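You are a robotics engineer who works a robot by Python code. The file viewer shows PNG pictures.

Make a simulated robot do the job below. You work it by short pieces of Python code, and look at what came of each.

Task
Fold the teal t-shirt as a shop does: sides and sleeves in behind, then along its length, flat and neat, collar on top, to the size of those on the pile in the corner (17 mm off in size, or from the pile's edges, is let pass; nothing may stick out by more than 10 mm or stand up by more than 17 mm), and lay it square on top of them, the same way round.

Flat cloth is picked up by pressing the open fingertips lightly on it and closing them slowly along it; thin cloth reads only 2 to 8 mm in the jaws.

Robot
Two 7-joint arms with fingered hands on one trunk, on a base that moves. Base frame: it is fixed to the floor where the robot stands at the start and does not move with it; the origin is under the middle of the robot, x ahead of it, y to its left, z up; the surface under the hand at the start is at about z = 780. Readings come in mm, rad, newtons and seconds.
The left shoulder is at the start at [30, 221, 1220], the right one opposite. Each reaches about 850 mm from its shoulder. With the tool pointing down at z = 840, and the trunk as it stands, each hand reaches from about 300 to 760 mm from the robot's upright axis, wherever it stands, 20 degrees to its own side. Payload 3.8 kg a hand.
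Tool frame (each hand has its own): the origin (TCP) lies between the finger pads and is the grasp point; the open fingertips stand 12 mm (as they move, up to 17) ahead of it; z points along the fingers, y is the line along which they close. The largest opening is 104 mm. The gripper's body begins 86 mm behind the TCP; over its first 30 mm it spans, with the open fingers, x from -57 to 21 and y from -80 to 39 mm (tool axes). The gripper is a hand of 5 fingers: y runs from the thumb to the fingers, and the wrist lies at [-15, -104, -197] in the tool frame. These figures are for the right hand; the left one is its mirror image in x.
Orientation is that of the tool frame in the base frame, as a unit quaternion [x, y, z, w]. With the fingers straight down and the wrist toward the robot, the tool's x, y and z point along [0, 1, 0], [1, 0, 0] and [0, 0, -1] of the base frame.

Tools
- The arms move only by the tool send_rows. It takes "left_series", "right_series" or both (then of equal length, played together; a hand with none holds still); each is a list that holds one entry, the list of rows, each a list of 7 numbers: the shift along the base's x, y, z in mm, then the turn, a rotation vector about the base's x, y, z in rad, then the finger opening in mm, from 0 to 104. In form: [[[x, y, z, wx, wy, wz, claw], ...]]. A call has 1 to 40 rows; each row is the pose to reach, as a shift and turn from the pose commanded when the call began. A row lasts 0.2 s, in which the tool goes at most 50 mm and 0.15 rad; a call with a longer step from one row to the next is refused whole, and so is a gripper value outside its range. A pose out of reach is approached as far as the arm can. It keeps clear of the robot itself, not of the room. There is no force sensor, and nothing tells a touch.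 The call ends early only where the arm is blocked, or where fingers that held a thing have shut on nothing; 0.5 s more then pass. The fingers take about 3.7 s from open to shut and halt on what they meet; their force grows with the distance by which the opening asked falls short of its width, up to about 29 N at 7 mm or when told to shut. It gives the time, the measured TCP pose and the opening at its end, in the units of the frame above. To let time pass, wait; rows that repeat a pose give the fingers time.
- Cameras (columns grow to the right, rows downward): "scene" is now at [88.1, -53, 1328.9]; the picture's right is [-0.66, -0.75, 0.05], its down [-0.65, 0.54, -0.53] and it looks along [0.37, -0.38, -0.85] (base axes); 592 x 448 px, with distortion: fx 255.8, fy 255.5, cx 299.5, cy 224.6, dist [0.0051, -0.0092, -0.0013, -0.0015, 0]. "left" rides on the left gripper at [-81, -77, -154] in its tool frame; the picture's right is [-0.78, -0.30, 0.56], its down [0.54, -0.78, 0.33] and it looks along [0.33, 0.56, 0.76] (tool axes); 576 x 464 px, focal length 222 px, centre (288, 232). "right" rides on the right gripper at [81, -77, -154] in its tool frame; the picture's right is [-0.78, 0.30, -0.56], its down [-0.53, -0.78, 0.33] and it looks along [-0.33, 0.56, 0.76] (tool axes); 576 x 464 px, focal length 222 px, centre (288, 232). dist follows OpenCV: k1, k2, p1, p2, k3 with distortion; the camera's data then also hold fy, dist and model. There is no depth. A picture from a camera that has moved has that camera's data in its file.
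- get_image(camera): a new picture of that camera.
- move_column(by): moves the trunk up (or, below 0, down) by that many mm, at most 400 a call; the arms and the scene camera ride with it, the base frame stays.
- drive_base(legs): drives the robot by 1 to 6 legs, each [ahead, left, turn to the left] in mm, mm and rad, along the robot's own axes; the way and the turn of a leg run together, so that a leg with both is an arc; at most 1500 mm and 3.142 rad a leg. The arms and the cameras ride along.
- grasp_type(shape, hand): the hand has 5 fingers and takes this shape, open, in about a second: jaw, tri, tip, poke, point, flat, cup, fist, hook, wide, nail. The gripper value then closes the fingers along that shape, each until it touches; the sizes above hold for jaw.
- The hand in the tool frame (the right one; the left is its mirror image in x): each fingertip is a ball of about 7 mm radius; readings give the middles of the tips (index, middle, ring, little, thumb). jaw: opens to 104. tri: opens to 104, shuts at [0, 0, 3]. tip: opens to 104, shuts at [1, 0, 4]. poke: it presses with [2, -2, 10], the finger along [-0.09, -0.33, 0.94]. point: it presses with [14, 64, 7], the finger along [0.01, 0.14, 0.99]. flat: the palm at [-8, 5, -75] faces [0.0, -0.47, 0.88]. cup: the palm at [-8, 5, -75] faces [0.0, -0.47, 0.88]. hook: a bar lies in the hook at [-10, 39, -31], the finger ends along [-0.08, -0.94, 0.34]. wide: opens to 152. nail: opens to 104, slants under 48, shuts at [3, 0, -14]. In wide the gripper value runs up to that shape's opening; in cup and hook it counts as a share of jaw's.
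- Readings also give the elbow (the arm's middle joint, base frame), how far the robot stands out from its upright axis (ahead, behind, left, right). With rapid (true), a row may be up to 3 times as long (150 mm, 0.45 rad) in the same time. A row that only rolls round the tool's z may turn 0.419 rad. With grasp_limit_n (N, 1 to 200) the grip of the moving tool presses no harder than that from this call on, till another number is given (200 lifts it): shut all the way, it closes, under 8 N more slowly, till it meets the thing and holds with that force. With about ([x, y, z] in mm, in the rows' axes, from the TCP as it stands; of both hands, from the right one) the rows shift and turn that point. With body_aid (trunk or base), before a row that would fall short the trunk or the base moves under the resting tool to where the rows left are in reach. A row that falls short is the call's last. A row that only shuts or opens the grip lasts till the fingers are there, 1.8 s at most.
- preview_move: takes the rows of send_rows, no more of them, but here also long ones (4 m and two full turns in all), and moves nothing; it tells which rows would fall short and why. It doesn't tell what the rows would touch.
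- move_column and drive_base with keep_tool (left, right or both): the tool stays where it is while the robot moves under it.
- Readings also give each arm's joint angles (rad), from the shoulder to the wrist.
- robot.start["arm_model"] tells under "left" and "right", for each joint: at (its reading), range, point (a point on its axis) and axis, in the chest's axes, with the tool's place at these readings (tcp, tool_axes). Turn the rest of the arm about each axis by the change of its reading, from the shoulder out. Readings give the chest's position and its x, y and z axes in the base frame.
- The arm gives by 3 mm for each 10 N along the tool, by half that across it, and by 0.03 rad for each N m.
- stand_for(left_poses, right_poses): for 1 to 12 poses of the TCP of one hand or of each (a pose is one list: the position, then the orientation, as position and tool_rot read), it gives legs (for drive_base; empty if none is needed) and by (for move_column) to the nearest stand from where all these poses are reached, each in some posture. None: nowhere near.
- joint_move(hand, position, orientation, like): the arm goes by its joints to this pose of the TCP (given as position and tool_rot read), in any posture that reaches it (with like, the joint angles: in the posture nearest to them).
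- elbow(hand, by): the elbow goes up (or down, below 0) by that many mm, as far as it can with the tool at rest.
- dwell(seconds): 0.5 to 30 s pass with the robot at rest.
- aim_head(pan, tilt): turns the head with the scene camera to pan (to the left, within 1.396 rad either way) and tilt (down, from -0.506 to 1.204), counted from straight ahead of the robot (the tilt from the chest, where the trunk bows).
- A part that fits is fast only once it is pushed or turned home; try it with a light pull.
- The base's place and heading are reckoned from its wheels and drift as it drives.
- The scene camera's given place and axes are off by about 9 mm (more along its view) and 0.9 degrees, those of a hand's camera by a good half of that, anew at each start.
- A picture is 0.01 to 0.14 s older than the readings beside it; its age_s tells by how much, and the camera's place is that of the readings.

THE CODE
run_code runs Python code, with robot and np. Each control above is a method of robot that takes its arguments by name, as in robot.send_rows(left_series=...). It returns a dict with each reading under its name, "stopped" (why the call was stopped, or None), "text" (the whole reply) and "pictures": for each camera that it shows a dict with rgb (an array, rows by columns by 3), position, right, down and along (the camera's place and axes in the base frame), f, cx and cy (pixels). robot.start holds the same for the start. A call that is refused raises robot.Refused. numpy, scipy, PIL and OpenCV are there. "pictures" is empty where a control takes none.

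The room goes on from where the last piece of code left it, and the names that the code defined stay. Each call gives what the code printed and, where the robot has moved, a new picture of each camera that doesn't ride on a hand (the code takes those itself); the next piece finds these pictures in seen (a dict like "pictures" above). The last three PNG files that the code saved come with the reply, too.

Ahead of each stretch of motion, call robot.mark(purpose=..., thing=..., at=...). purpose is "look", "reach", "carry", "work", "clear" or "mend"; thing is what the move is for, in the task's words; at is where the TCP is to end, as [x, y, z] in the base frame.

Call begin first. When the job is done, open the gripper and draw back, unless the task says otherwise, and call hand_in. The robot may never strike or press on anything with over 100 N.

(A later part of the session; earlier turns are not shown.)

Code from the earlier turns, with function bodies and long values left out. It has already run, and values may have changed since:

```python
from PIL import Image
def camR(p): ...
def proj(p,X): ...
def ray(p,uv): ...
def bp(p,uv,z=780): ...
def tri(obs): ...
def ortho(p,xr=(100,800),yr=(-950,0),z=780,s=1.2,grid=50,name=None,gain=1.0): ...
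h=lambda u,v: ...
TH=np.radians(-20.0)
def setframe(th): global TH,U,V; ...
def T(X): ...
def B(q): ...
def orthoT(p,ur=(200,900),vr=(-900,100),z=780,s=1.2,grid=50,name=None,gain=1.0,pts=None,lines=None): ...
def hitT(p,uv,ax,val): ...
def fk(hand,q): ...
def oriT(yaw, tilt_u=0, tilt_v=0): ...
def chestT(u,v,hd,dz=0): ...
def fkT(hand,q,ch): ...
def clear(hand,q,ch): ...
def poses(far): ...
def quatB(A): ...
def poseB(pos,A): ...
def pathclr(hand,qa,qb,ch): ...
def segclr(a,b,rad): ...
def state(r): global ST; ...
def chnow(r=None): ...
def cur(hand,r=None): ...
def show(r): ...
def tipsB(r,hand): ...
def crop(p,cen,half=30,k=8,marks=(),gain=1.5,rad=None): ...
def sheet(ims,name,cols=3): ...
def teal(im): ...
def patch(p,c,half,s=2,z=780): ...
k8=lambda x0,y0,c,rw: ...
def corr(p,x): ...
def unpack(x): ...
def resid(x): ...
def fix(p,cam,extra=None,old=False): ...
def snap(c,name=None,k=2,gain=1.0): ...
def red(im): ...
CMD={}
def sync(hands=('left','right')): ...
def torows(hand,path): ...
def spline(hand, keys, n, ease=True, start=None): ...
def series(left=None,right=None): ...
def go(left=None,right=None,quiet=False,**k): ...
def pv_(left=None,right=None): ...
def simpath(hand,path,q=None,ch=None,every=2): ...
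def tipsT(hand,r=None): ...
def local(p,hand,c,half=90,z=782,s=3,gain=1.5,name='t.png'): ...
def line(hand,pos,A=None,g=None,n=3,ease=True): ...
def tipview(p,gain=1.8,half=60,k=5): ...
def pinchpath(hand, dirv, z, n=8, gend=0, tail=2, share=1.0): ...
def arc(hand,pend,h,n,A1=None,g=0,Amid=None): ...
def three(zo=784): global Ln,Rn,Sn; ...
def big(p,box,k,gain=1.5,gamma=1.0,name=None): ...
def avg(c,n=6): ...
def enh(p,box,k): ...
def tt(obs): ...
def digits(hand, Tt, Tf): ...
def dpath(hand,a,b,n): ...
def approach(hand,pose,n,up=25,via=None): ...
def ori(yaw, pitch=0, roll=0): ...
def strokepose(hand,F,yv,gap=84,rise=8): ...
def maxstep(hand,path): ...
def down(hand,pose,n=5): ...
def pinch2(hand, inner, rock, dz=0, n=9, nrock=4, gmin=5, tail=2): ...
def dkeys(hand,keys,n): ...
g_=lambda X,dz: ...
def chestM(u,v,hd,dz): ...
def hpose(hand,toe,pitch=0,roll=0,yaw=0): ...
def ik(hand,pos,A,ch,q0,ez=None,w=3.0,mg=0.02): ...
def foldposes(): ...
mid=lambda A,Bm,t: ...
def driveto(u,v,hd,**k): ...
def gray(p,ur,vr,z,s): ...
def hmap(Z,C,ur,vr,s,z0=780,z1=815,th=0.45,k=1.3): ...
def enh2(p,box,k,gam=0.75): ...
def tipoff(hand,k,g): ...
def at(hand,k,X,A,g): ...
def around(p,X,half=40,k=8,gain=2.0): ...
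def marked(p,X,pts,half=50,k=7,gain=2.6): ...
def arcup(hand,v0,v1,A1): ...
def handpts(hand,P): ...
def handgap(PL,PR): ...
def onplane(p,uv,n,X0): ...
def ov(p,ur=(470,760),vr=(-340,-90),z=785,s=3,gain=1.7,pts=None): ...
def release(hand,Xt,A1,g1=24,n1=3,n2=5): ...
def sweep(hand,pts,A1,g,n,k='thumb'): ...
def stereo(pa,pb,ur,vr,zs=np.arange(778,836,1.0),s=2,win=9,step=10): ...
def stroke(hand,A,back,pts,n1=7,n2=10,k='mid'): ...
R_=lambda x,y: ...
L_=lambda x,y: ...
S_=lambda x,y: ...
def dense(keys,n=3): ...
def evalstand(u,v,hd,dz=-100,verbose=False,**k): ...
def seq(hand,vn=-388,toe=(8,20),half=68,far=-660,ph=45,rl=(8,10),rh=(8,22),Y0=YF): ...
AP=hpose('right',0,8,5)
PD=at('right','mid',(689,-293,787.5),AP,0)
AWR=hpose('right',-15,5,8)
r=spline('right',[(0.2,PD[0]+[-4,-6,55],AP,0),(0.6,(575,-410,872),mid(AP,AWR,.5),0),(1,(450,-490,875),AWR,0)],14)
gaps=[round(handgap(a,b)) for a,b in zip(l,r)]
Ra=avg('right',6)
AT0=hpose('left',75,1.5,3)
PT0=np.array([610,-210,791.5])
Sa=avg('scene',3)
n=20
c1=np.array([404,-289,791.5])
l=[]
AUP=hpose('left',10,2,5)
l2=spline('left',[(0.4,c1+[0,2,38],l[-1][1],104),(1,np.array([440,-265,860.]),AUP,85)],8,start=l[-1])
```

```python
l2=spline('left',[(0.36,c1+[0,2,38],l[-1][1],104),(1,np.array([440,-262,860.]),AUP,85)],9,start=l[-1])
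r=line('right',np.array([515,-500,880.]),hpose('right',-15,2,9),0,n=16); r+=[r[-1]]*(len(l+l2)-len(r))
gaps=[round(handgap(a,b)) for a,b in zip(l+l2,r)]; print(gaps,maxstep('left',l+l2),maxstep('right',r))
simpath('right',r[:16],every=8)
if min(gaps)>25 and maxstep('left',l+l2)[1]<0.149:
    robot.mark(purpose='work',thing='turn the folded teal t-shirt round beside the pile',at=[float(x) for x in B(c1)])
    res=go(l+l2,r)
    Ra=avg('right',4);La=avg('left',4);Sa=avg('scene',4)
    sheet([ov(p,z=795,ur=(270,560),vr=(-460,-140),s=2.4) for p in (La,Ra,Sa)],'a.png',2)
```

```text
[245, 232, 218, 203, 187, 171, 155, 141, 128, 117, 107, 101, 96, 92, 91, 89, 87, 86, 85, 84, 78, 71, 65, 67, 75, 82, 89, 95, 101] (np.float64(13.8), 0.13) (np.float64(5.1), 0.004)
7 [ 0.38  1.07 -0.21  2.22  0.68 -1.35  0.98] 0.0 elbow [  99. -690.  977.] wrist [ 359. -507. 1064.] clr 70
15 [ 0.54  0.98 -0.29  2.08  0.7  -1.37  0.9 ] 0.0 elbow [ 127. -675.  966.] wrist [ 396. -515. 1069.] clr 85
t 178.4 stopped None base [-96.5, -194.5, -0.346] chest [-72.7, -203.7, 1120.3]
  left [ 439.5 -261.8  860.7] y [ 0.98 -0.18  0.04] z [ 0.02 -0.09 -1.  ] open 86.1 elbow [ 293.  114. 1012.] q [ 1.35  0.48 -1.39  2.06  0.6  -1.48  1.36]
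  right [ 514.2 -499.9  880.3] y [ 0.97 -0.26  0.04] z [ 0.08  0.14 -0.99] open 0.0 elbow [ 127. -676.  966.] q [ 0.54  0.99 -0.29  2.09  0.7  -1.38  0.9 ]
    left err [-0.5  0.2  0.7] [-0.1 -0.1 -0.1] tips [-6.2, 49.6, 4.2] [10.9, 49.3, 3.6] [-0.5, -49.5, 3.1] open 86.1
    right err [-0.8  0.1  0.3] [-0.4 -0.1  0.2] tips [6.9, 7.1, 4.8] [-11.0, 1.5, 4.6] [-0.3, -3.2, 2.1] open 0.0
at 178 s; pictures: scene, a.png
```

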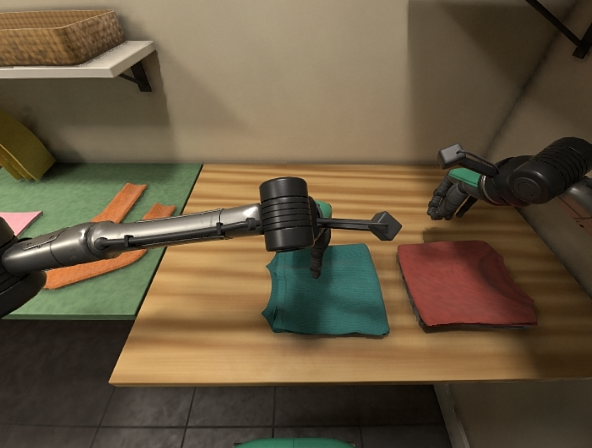

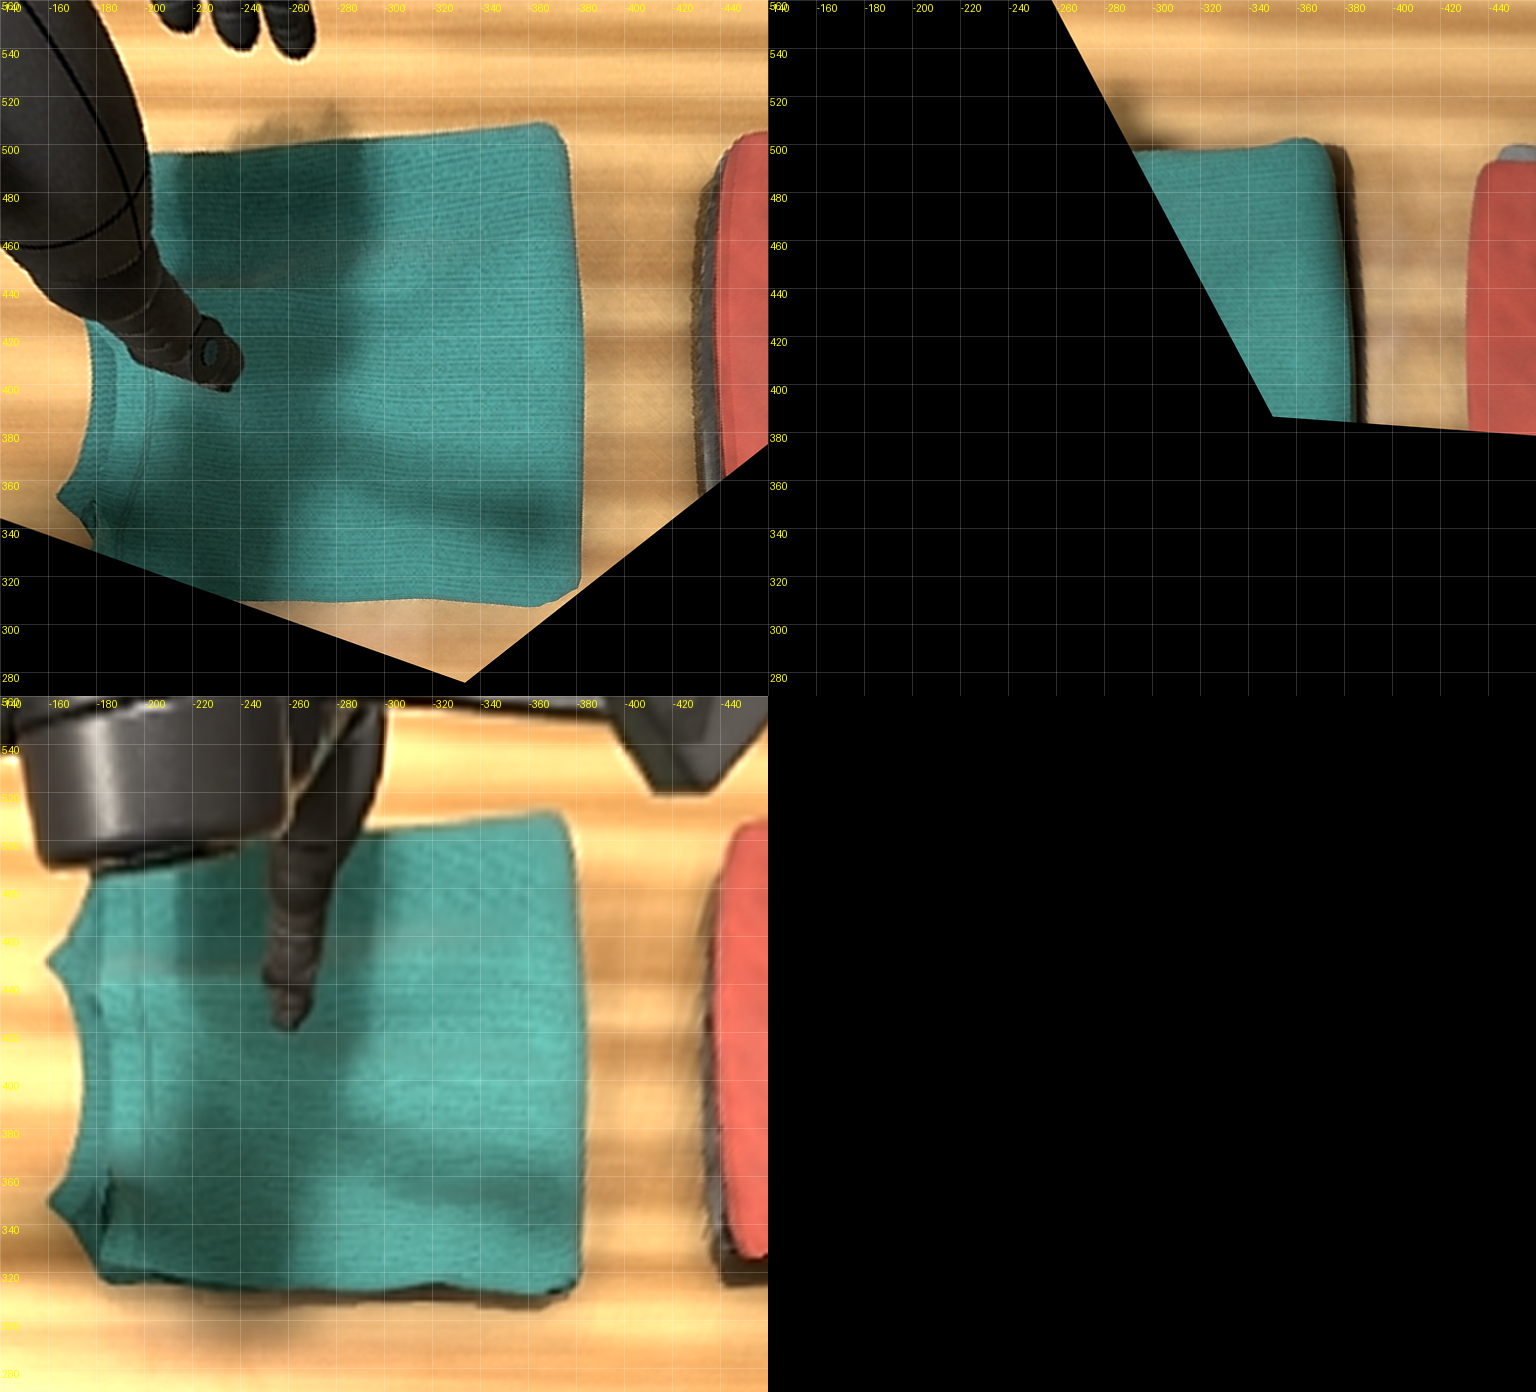

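```python
def simdrive(u,v,hd,dz0=-100,dz1=-100):
    x,y,th=ST['robot x, y, heading']; b0=T(np.array([x,y,0.])); h0=np.degrees(th-TH)
    for hand in ('left','right'):
        q=np.array(ST[hand+'_joint angles']); p,A,_=CMD[hand]
        for i in range(1,9):
            t=i/8; ch=chestM(b0[0]+(u-b0[0])*t,b0[1]+(v-b0[1])*t,h0+(hd-h0)*t,dz0+(dz1-dz0)*t)
            q,e,ea,pts=ik(hand,p,A,ch,q)
            if i%2==0: print(hand,i,q.round(2),round(e,1),'elb',pts[3].round(),round(clear(hand,q,ch)))
simdrive(-15,-112,-47)
print(ST['stands out'])
```

```text
left 2 [ 1.32  0.64 -1.36  2.16  0.59 -1.56  1.47] 0.0 elb [ 340.  116. 1014.] 226
left 4 [ 1.28  0.82 -1.33  2.28  0.58 -1.64  1.59] 0.0 elb [ 385.  113. 1020.] 226
left 6 [ 1.24  1.01 -1.29  2.38  0.59 -1.68  1.72] 0.0 elb [ 425.  105. 1033.] 226
left 8 [ 1.2   1.23 -1.26  2.48  0.62 -1.69  1.84] 0.0 elb [ 458.   95. 1056.] 226
right 2 [ 0.82  0.71 -0.52  1.87  0.65 -1.4   0.72] 0.0 elb [ 112. -627.  943.] 99
right 4 [ 1.    0.47 -0.67  1.64  0.64 -1.35  0.58] 0.0 elb [  98. -581.  946.] 99
right 6 [ 1.14  0.22 -0.77  1.37  0.67 -1.27  0.43] 0.0 elb [  84. -533.  964.] 99
right 8 [ 1.27 -0.07 -0.83  1.01  0.72 -1.16  0.25] 0.0 elb [  77. -475.  997.] 99
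[570.0, 360.0, 380.0, 540.0]
at 178 s; pictures: none, as the robot has not moved
```

```python
PLd=(np.array([478,-335,862.]),hpose('left',62,0,6),55); PRd=(np.array([425,-490,868.]),hpose('right',-25,2,8),50)
l=spline('left',[(1,)+PLd],10); r=spline('right',[(1,)+PRd],10)
gaps=[round(handgap(a,b)) for a,b in zip(l,r)]; print(gaps,maxstep('left',l),maxstep('right',r))
o=pv_(l,r); ql=simpath('left',l,every=5); qr=simpath('right',r,every=5)
x,y,th=ST['robot x, y, heading']; b0=T(np.array([x,y,0.])); h0=np.degrees(th-TH)
for hand,q,P in (('left',ql,PLd),('right',qr,PRd)):
    for i in range(1,9):
        t=i/8; ch=chestM(b0[0]+(-15-b0[0])*t,b0[1]+(-112-b0[1])*t,h0+(-47-h0)*t,-100)
        q,e,ea,pts=ik(hand,P[0],P[1],ch,q)
        if i%2==0: print(hand,i,q.round(2),round(e,1),'elb',pts[3].round(),round(clear(hand,q,ch)))
```

```text
[97, 91, 85, 77, 70, 63, 58, 55, 53, 53] (np.float64(10.2), 0.113) (np.float64(11.3), 0.022)
every row is in reach
left fingertips at the last pose, as now bent (base frame): [[334.0, -528.0, 860.0], [351.0, -526.0, 858.0], [368.0, -524.0, 860.0], [385.0, -522.0, 874.0], [327.0, -430.0, 860.0]]
right fingertips at the last pose, as now bent (base frame): [[241.0, -605.0, 865.0], [225.0, -615.0, 863.0], [215.0, -628.0, 863.0], [205.0, -640.0, 874.0], [229.0, -603.0, 866.0]]
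4 [ 1.39  0.45 -1.38  1.87  0.87 -1.16  0.84] 0.0 elbow [ 300.  106. 1022.] wrist [ 391. -209. 1054.] clr 226
9 [ 1.42  0.31 -1.34  1.56  1.27 -1.04  0.14] 0.0 elbow [ 313.   67. 1026.] wrist [ 460. -226. 1057.] clr 211
4 [ 0.36  1.06 -0.21  2.26  0.64 -1.42  1.08] 0.0 elbow [  97. -689.  973.] wrist [ 351. -498. 1063.] clr 71
9 [ 0.17  1.12 -0.1   2.43  0.58 -1.49  1.25] 0.0 elbow [  70. -698.  982.] wrist [ 306. -481. 1057.] clr 62
left 2 [ 1.39  0.53 -1.31  1.71  1.2  -1.04  0.3 ] 0.0 elb [ 355.   84. 1027.] 211
left 4 [ 1.36  0.76 -1.27  1.87  1.14 -1.04  0.45] 0.0 elb [ 395.   96. 1032.] 211
left 6 [ 1.31  1.01 -1.24  2.01  1.1  -1.02  0.58] 0.0 elb [ 430.  102. 1045.] 211
left 8 [ 1.26  1.27 -1.22  2.13  1.08 -0.96  0.71] 0.0 elb [ 458.  103. 1069.] 211
right 2 [ 0.56  0.85 -0.43  2.24  0.52 -1.53  1.02] 0.0 elb [  49. -645.  934.] 111
right 4 [ 0.77  0.63 -0.62  2.05  0.5  -1.51  0.86] 0.0 elb [  30. -598.  921.] 111
right 6 [ 0.92  0.41 -0.75  1.84  0.51 -1.45  0.72] 0.0 elb [  14. -551.  924.] 111
right 8 [ 1.04  0.19 -0.85  1.59  0.55 -1.36  0.58] 0.0 elb [   0. -501.  938.] 111
at 178 s; pictures: scene
```

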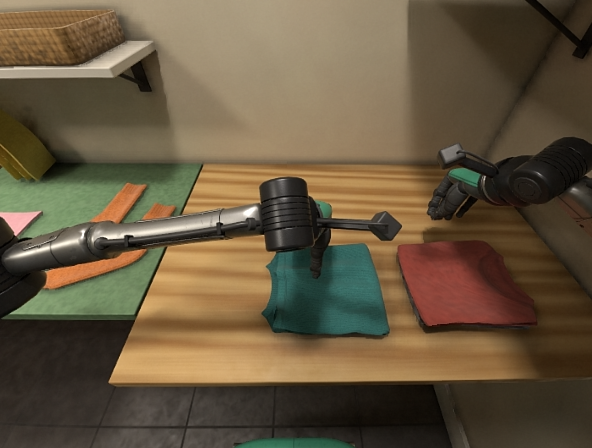

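```python
PLd=(np.array([478,-340,862.]),hpose('left',80,0,6),52); PRd=(np.array([450,-495,868.]),hpose('right',-25,2,8),52)
l=spline('left',[(1,)+PLd],11); r=spline('right',[(1,)+PRd],11)
gaps=[round(handgap(a,b)) for a,b in zip(l,r)]; print(gaps,maxstep('left',l),maxstep('right',r))
if min(gaps)>25 and maxstep('left',l)[1]<0.149:
    robot.mark(purpose='reach',thing='fold end of the folded teal t-shirt',at=[float(x) for x in B(np.array([470,-362,792.]))])
    res=go(l,r)
    Sref=avg('scene',6); Rref=avg('right',6); Lref=avg('left',6)
    res=driveto(-18,-112,-47,keep_tool='both'); state(res); sync()
    for hd in ('left','right'): CMD[hd]=(CMD[hd][0],CMD[hd][1],52)
    print(res['text'][:900])
```

```text
[100, 99, 97, 94, 92, 88, 85, 81, 78, 77, 77] (np.float64(9.8), 0.139) (np.float64(7.5), 0.02)
t 181.1 stopped None base [-96.5, -194.5, -0.346] chest [-72.9, -203.7, 1120.9]
  left [ 476.5 -340.5  862.5] y [ 0.17 -0.99  0.  ] z [-0.1  -0.02 -0.99] open 49.5 elbow [ 318.   48. 1032.] q [ 1.44  0.24 -1.33  1.39  1.54 -1.08 -0.33]
  right [ 449.2 -494.6  868.6] y [ 0.91 -0.42  0.04] z [ 0.09  0.12 -0.99] open 50.5 elbow [  87. -694.  979.] q [ 0.29  1.09 -0.19  2.34  0.58 -1.47  1.22]
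    left err [-1.5 -0.5  0.5] [-0.3 -0.2 -0.1] tips [-6.6, 31.9, 4.2] [11.6, 32.9, 4.1] [0.2, -29.7, 2.9] open 49.5
    right err [-0.8  0.4  0.6] [ 0.3 -0.2  0. ] tips [5.5, 32.8, 3.5] [-11.3, 33.0, 3.2] [-0.8, -34.1, 2.8] open 50.5
t 188.3 stopped None base [-51.3, -100.2, -1.191] chest [-43.2, -122.8, 1120.3]
  left [ 474.2 -350.6  862.8] y [ 0.15 -0.99  0.  ] z [-0.11 -0.02 -0.99] open 51.8 elbow [ 465.   88. 1071.] q [ 1.3   1.26 -1.24  2.01  1.4  -0.88  0.19]
  right [ 442.9 -504.4  868.2] y [ 0.9  -0.44  0.03] z [ 0.09  0.11 -0.99] open 50.5 elbow [  12. -502.  953.] q [ 1.1   0.14 -0.88  1.47  0.56 -1.31  0.58]
base T [ -13.9 -111.7    0. ] -48.24
time: 188.3
left_position: [325.7, -491.6, 862.8]
left_tool_rot: [0.994, -0.098, -0.054, -0.003]
left_opening: 51.8
left_shape: jaw
left_fingertips: [[-5.8, 33.2, 4.1], [11.6, 32.9, 4.1], [27.3, 34.6, 0.0], [42.0, 35.1, -11.9], [-0.1, -34.0, 3.5]]
left_joint angles: [1.304, 1.257, -1.239, 2.012, 1.398, -0.883, 0.194]
left_elbow: [467.2, -76.9, 1071.1]
right_position: [243.7, -625.5, 868.2]
right_tool_rot: [0.925, 0.374, 0.07, -0.01]
right_opening: 50.5
right_shape: jaw
right_fingertips: [[5.5, 32.8, 3.5], [-11.3, 33.0, 3.2], [-27.5, 33.3, 0.8], [-42.3, 35.0, -12.0], [-0.8, -34.1, 2.8]]
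right_joint angles: [1.105, 0.141, -0.88, 1.468, 0.562, -1.311, 0.579]
right_elbow: [-160.1, -475.9, 953.0]
trunk travel left (down, up): [-195.0, 262.0]
robot x, y, heading: [-51.3, -100.2, -1.191]
stands out: [670.0, 360.0, 560.0, 350.0]
chest position: [-43.2, -122.8, 1120.3]
chest axes: [[0.3677, -0.91
at 188 s; pictures: scene
```

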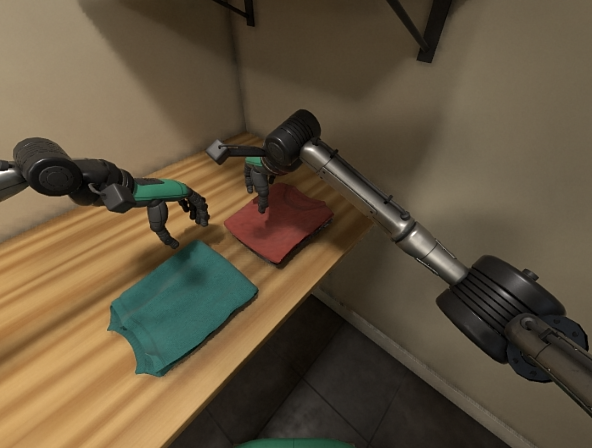

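```python
Ra=avg('right',8);La=avg('left',8);Sa=avg('scene',8)
sheet([ov(p,z=797,ur=(270,550),vr=(-700,-140),s=2.6) for p in (Sa,La)],'a.png',1)
sheet([ov(p,z=797,ur=(270,550),vr=(-700,-140),s=2.6) for p in (Ra,Sref)],'b.png',1)
```

```text
at 188 s; pictures: a.png, b.png
```

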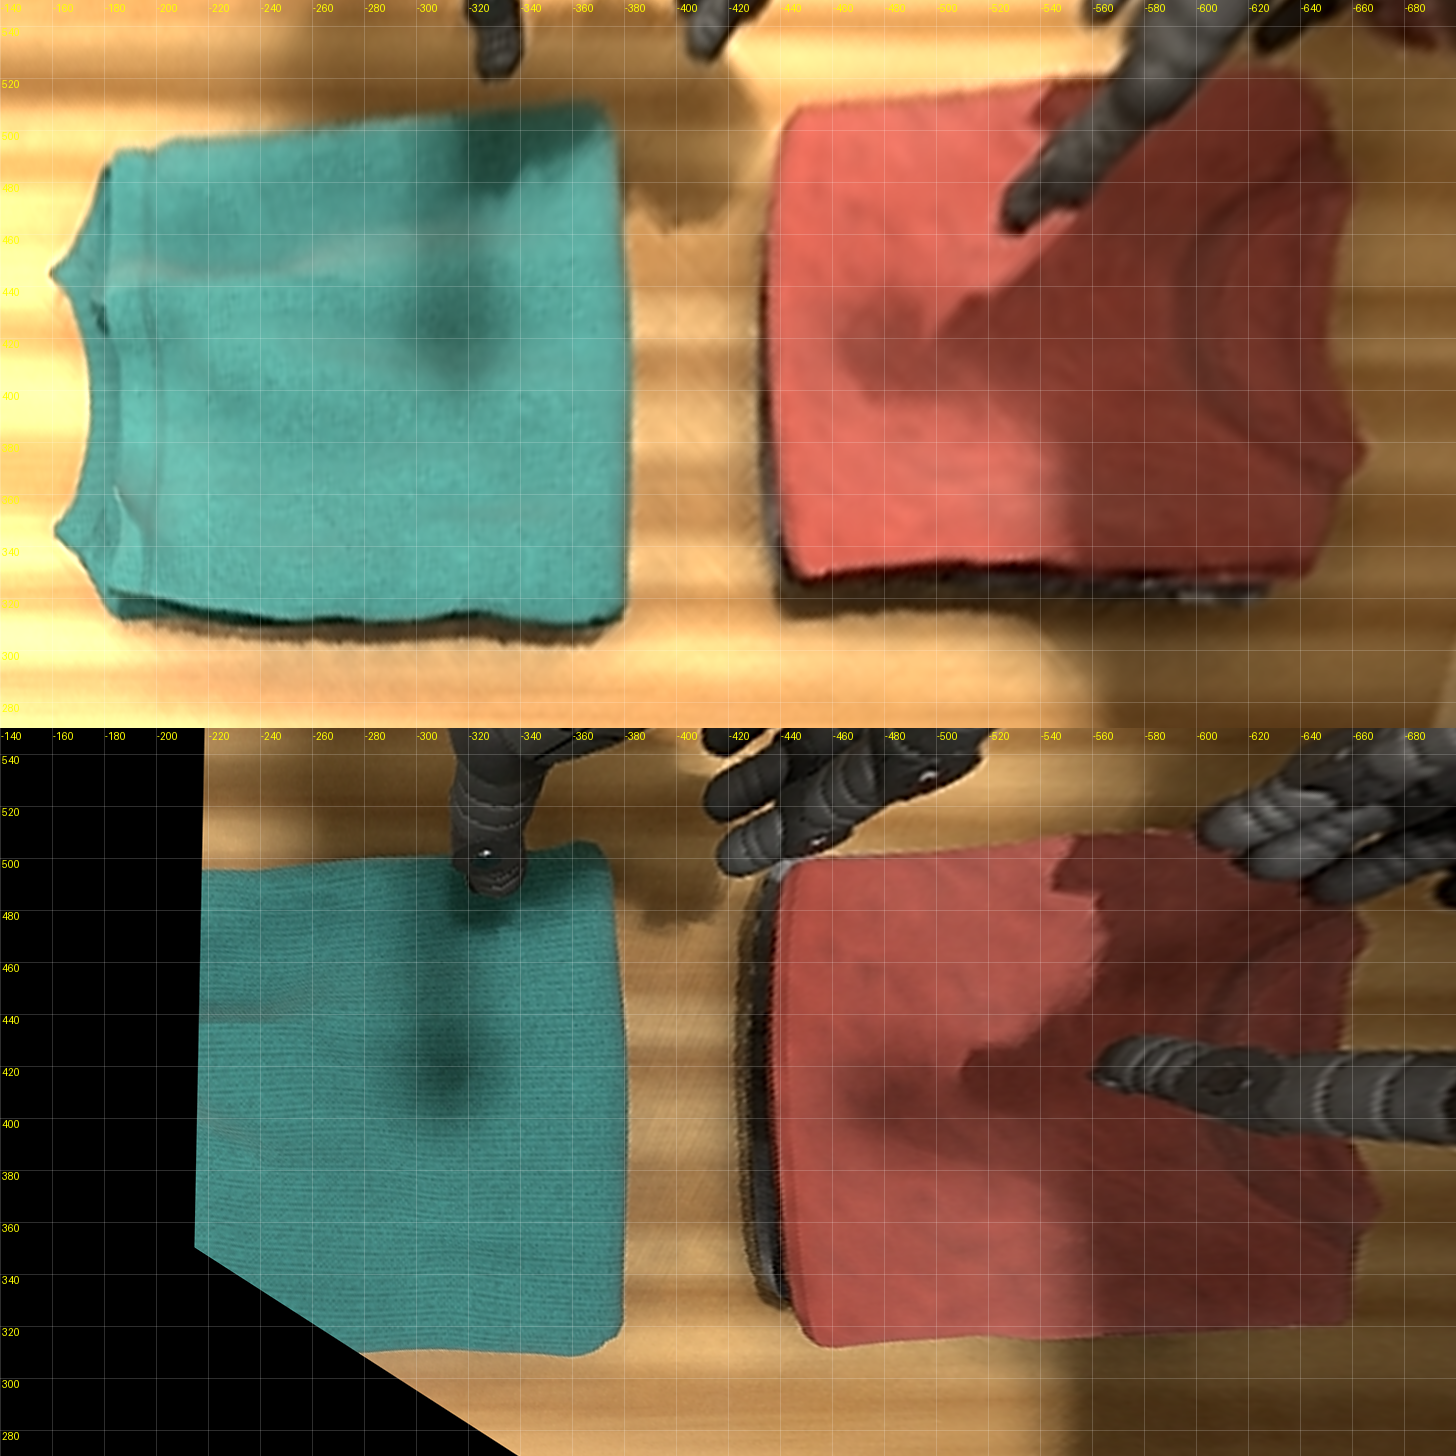

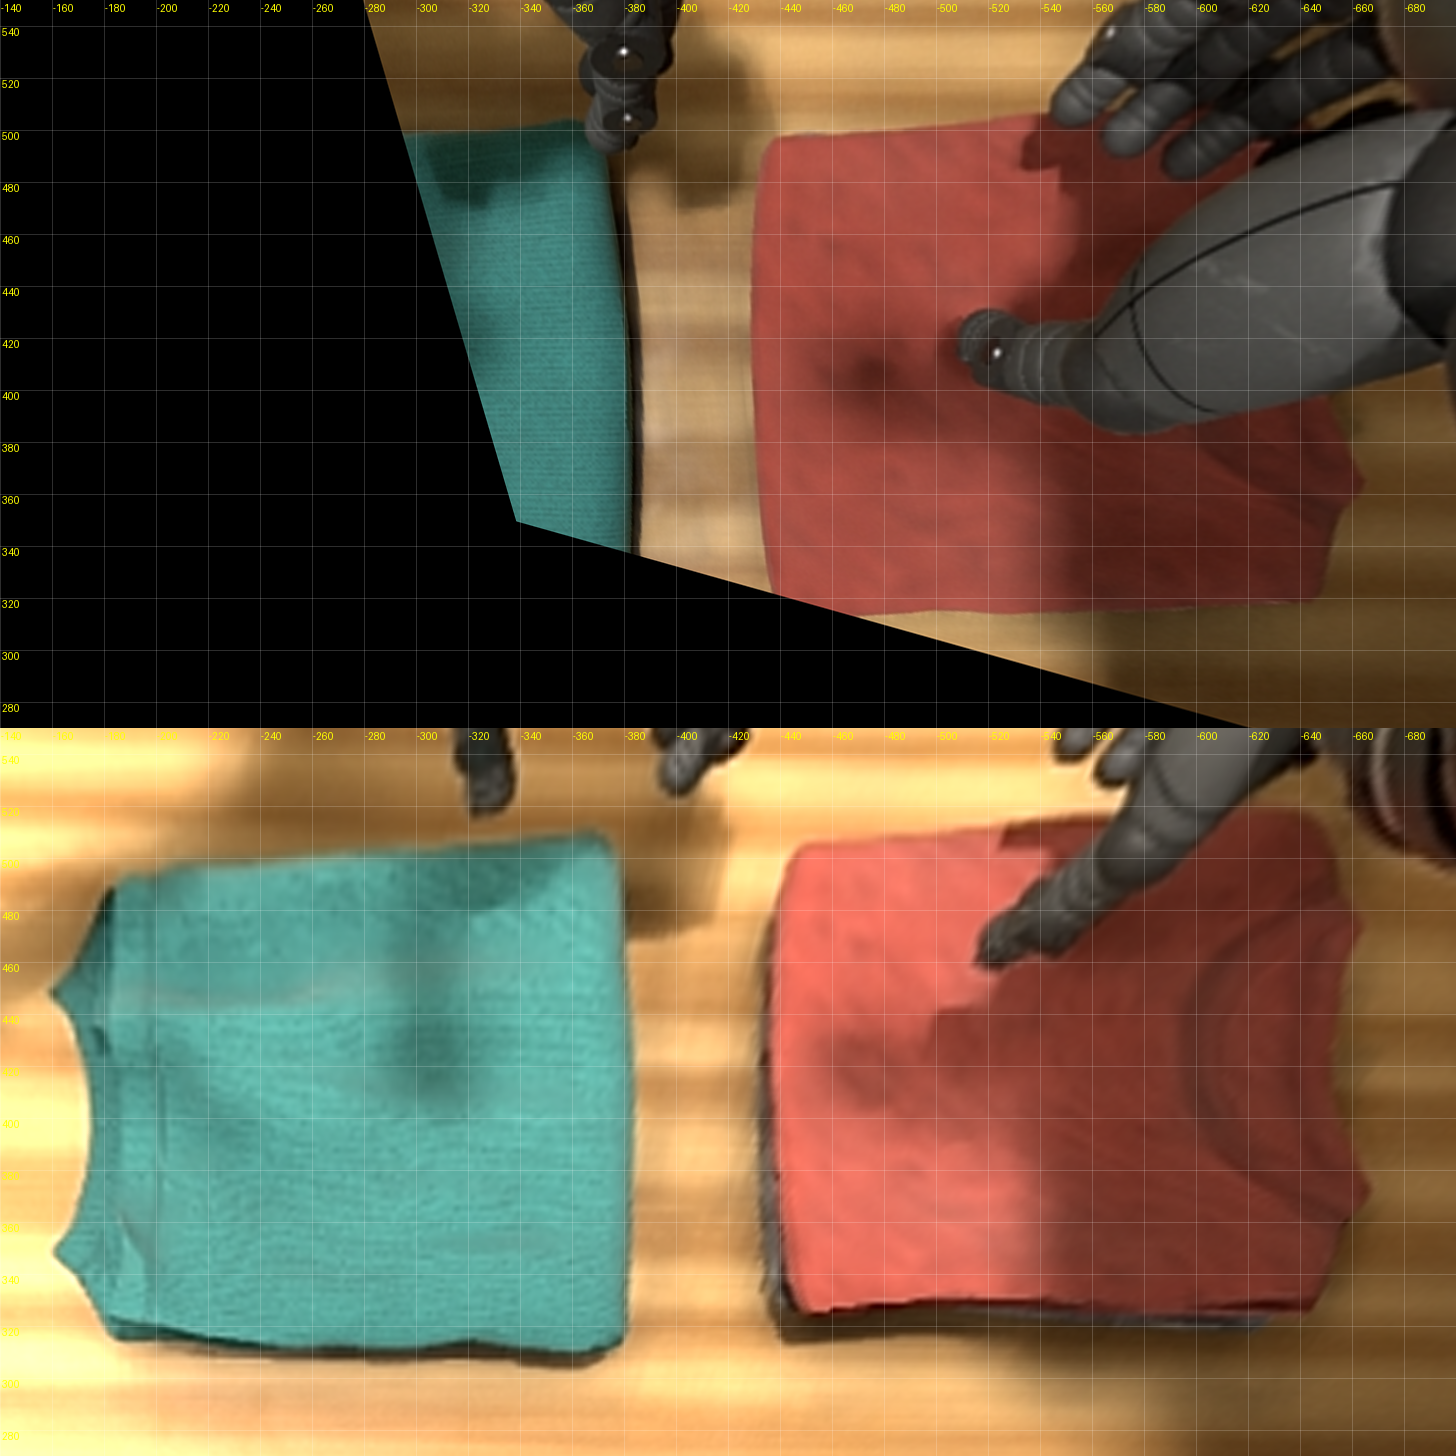

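```python
from scipy.optimize import brentq
YN=-88.3
def scoop(hand,Xt,toe,G,zf,roll):
    g=max(G-14.3,0)
    f=lambda pt:min((hpose(hand,toe,pt,roll,YN)@(tipoff(hand,k,g)-tipoff(hand,'thumb',g)))[2] for k in ('index','middle'))+Xt[2]-zf
    pt=brentq(f,-50,50); A=hpose(hand,toe,pt,roll,YN)
    return at(hand,'thumb',Xt,A,g)
def scooppath(hand,Xt,a0,a1,zf,roll,n1=8):
    out=[]
    for i in range(1,n1+1):
        nn,ii=np.array(a0)+(np.array(a1)-np.array(a0))*i/n1
        G=np.sqrt(nn*nn+ii*ii-36); toe=np.degrees(np.arctan2(ii,nn)-np.arctan2(6,G))
        out.append(scoop(hand,Xt,toe,G,zf,roll))
    return out
def scoop0(hand,Xt,a0,zf,roll): return scooppath(hand,Xt,a0,a0,zf,roll,1)[0]
XL=np.array([480,-342.5,788.5]); XR=np.array([332,-345.5,788.5])
SL=scoop0('left',XL,(47,37),786.0,1); print(SL[2],SL[0].round(1))
APIN=hpose('right',35,14,8,YN); SRp=at('right','thumb',XR+[0,0,0.5],APIN,46)
hovL=(SL[0]+[0,0,40],SL[1],SL[2]); hovR=(SRp[0]+[0,0,40],APIN,46)
l=spline('left',[(1,)+hovL],11); r=spline('right',[(0.5,(385,-440,862),mid(CMD['right'][1],APIN,.5),48),(1,)+hovR],11)
gaps=[round(handgap(a,b)) for a,b in zip(l,r)]; print(gaps,maxstep('left',l),maxstep('right',r))
o=pv_(l,r); ql=simpath('left',l,every=11); qr=simpath('right',r,every=11)
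pl=scooppath('left',XL,(47,37),(26,10),786.0,1); print([round(handgap(a,SRp)) for a in [SL]+pl])
SR=scoop0('right',XR,(47,41),786.0,3); pr_=scooppath('right',XR,(47,41),(26,13),786.0,3)
simpath('right',[SRp,SR]+pr_,q=qr)
LH=at('left','thumb',XL+[0,0,12],hpose('left',15,15,12,YN),0); print([round(handgap(LH,b)) for b in [SR]+pr_])
o=pv_(None,[hovR,SRp,SR]+pr_)
```

```text
45.21470406546604 [ 464.8 -368.1  790.7]
[73, 64, 54, 46, 40, 36, 37, 41, 47, 51, 53] (np.float64(4.3), 0.079) (np.float64(18.7), 0.059)
every row is in reach
left fingertips at the last pose, as now bent (base frame): [[281.0, -521.0, 827.0], [292.0, -534.0, 826.0], [301.0, -547.0, 830.0], [310.0, -560.0, 842.0], [337.0, -483.0, 829.0]]
right fingertips at the last pose, as now bent (base frame): [[217.0, -495.0, 844.0], [201.0, -501.0, 842.0], [185.0, -505.0, 843.0], [169.0, -510.0, 853.0], [192.0, -435.0, 828.0]]
10 [ 1.28  1.05 -1.23  1.73  1.75 -1.06 -0.74] 0.0 elbow [ 474.   33. 1046.] wrist [ 532. -291. 1030.] clr 185
10 [ 0.79  0.13 -1.22  2.02 -0.22 -1.75  1.31] 0.0 elbow [ -27. -446.  879.] wrist [ 226. -275. 1001.] clr 217
[53, 56, 56, 54, 51, 49, 45, 41, 37]
1 [ 0.78  0.07 -1.13  1.84 -0.   -1.77  1.23] 0.0 elbow [ -14. -433.  879.] wrist [ 269. -305.  988.] clr 212
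3 [ 0.77  0.05 -1.13  1.84 -0.03 -1.8   1.26] 0.0 elbow [ -12. -429.  877.] wrist [ 269. -298.  989.] clr 215
5 [ 0.76  0.03 -1.14  1.83 -0.06 -1.85  1.31] 0.0 elbow [ -10. -423.  876.] wrist [ 270. -291.  989.] clr 219
7 [ 0.75 -0.   -1.14  1.81 -0.1  -1.91  1.38] 0.0 elbow [  -5. -414.  874.] wrist [ 274. -282.  989.] clr 223
9 [ 0.7  -0.07 -1.1   1.77 -0.2  -1.99  1.45] 0.0 elbow [   2. -391.  869.] wrist [ 284. -272.  990.] clr 228
[54, 53, 52, 51, 49, 46, 43, 40, 36]
every row is in reach
right fingertips at the last pose, as now bent (base frame): [[197.0, -486.0, 786.0], [180.0, -485.0, 785.0], [163.0, -484.0, 789.0], [147.0, -485.0, 800.0], [194.0, -419.0, 789.0]]
at 188 s; pictures: scene
```

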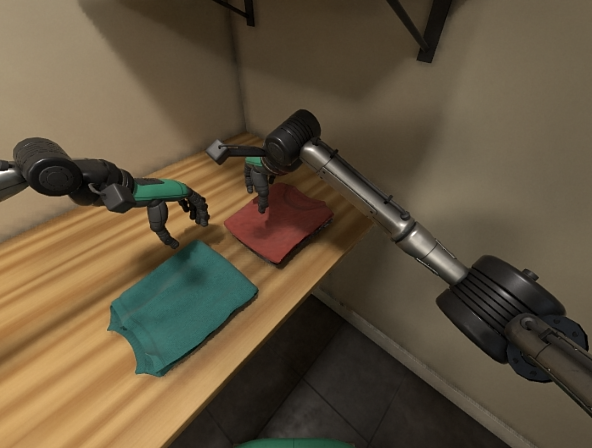

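```python
res=go(l,r)
for hd in ('left','right'): print(tipsT(hd).round(1))
Ra=avg('right',6);La=avg('left',6);Sa=avg('scene',4)
allt=list(tipsT('left'))+list(tipsT('right'))
sheet([ov(p,z=795,ur=(280,540),vr=(-460,-280),s=3.5,pts=allt) for p in (La,Ra)],'a.png',2)
sheet([crop(La,(320,250),130,3,gain=1.8),crop(Ra,(250,250),130,3,gain=1.8)],'b.png',2)
```

```text
t 191.0 stopped None base [-51.3, -100.3, -1.189] chest [-43.2, -123.1, 1120.0]
  left [ 464.7 -368.2  830.9] y [-0.51 -0.86 -0.02] z [-0.    0.03 -1.  ] open 45.4 elbow [ 474.   33. 1044.] q [ 1.27  1.05 -1.21  1.73  1.75 -1.06 -0.73]
  right [ 349.4 -368.6  839.5] y [ 0.58 -0.78  0.25] z [ 0.26 -0.12 -0.96] open 46.9 elbow [ -26. -445.  878.] q [ 0.79  0.13 -1.22  2.02 -0.23 -1.75  1.31]
    left err [-0.1 -0.   0.2] [ 0.  -0.1  0.1] tips [-5.9, 29.5, 3.4] [11.2, 29.8, 3.8] [-0.3, -31.0, 3.1] open 45.4
    right err [0.6 0.  0.5] [-0.4 -0.2 -0.1] tips [6.3, 29.6, 3.9] [-11.1, 29.7, 3.5] [0.5, -31.4, 2.4] open 46.9
[[ 444.6 -390.4  827. ]
 [ 459.2 -399.4  826.3]
 [ 471.3 -408.5  829.3]
 [ 483.8 -417.9  841.1]
 [ 480.3 -341.3  828.5]]
[[ 372.4 -388.2  844. ]
 [ 358.8 -399.   842.1]
 [ 345.8 -410.3  842.6]
 [ 332.1 -420.4  853.5]
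 [ 332.2 -344.2  829.4]]
at 191 s; pictures: scene, a.png, b.png
```

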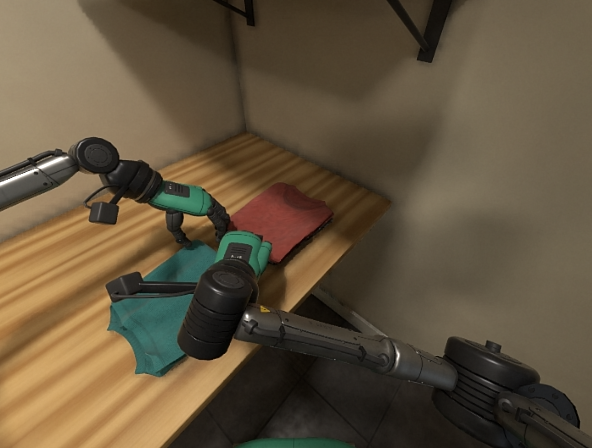

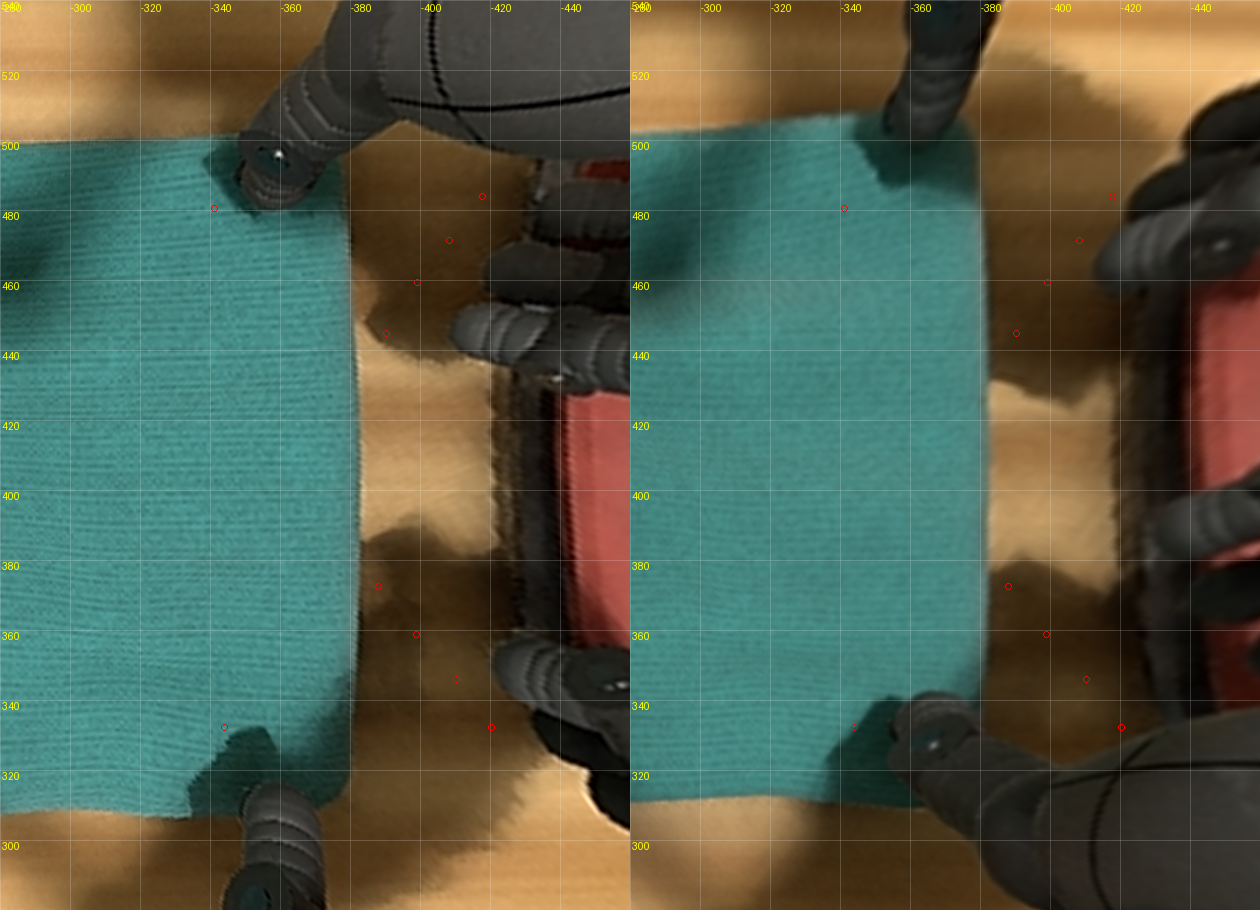

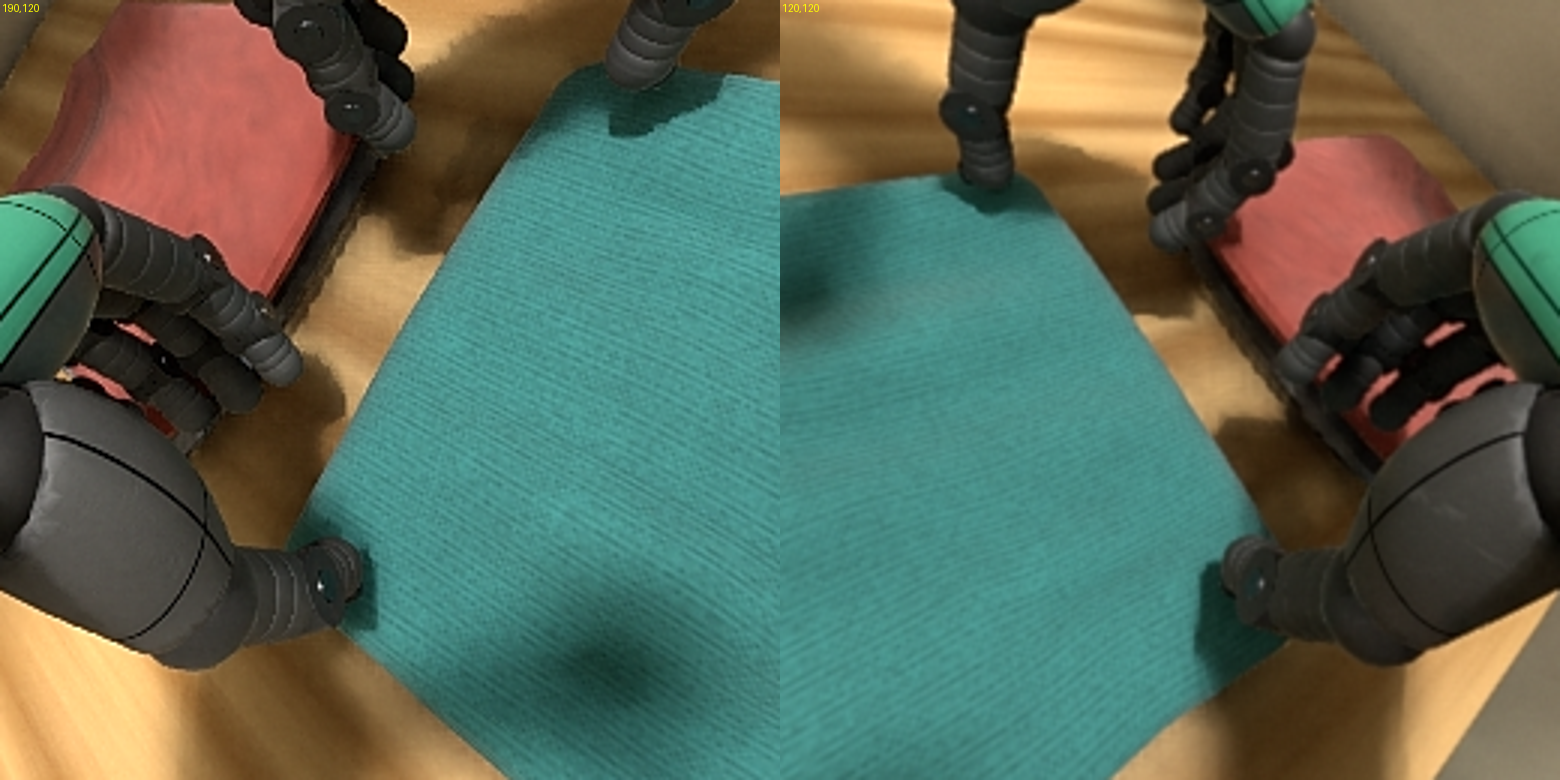

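```python
l=spline('left',[(0.6,SL[0]+[0,0,12],SL[1],SL[2]),(1,)+SL],5,ease=False)
r=spline('right',[(0.6,SRp[0]+[0,0,12],APIN,46),(1,)+SRp],5,ease=False)
res=go(l,r)
for hd in ('left','right'): print(tipsT(hd).round(1))
def look2(zc=795,v=-368,half=55,k=7):
    global Ra,La
    Ra=avg('right',4);La=avg('left',4)
    sheet([around(La,(468,v,zc),half,k,2.2),around(Ra,(468,v,zc),half*2//3,k*3//2,2.2),around(La,(344,v,zc),half*2//3,k*3//2,2.2),around(Ra,(344,v,zc),half,k,2.2)],'a.png',2)
look2()
```

```text
t 192.5 stopped None base [-51.3, -100.2, -1.189] chest [-44.2, -121.6, 1120.7]
  left [ 463.9 -368.6  794.7] y [-0.51 -0.86 -0.02] z [ 0.    0.03 -1.  ] open 46.0 elbow [ 471.   29. 1032.] q [ 1.21  1.02 -1.23  1.69  1.72 -1.01 -0.77]
  right [ 348.6 -367.7  802. ] y [ 0.58 -0.78  0.25] z [ 0.26 -0.11 -0.96] open 46.4 elbow [ -41. -444.  872.] q [ 0.75  0.16 -1.27  1.96 -0.26 -1.66  1.36]
    left err [-0.9 -0.4  4. ] [ 0.1 -0.3  0.2] tips [-5.9, 29.5, 3.4] [11.2, 29.8, 3.8] [-0.3, -31.0, 3.1] open 46.0
    right err [-0.2  1.   3. ] [-0.2 -0.2  0.1] tips [6.3, 29.6, 3.9] [-11.1, 29.7, 3.5] [-0.7, -30.1, 2.3] open 46.4
[[ 443.9 -390.8  790.7]
 [ 458.4 -399.8  790. ]
 [ 470.6 -408.9  793.1]
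 [ 483.1 -418.3  804.9]
 [ 479.4 -341.6  792.4]]
[[ 371.6 -387.2  806.4]
 [ 358.1 -398.   804.5]
 [ 345.1 -409.3  805. ]
 [ 331.4 -419.5  815.9]
 [ 331.2 -345.   792.2]]
at 193 s; pictures: scene, a.png
```

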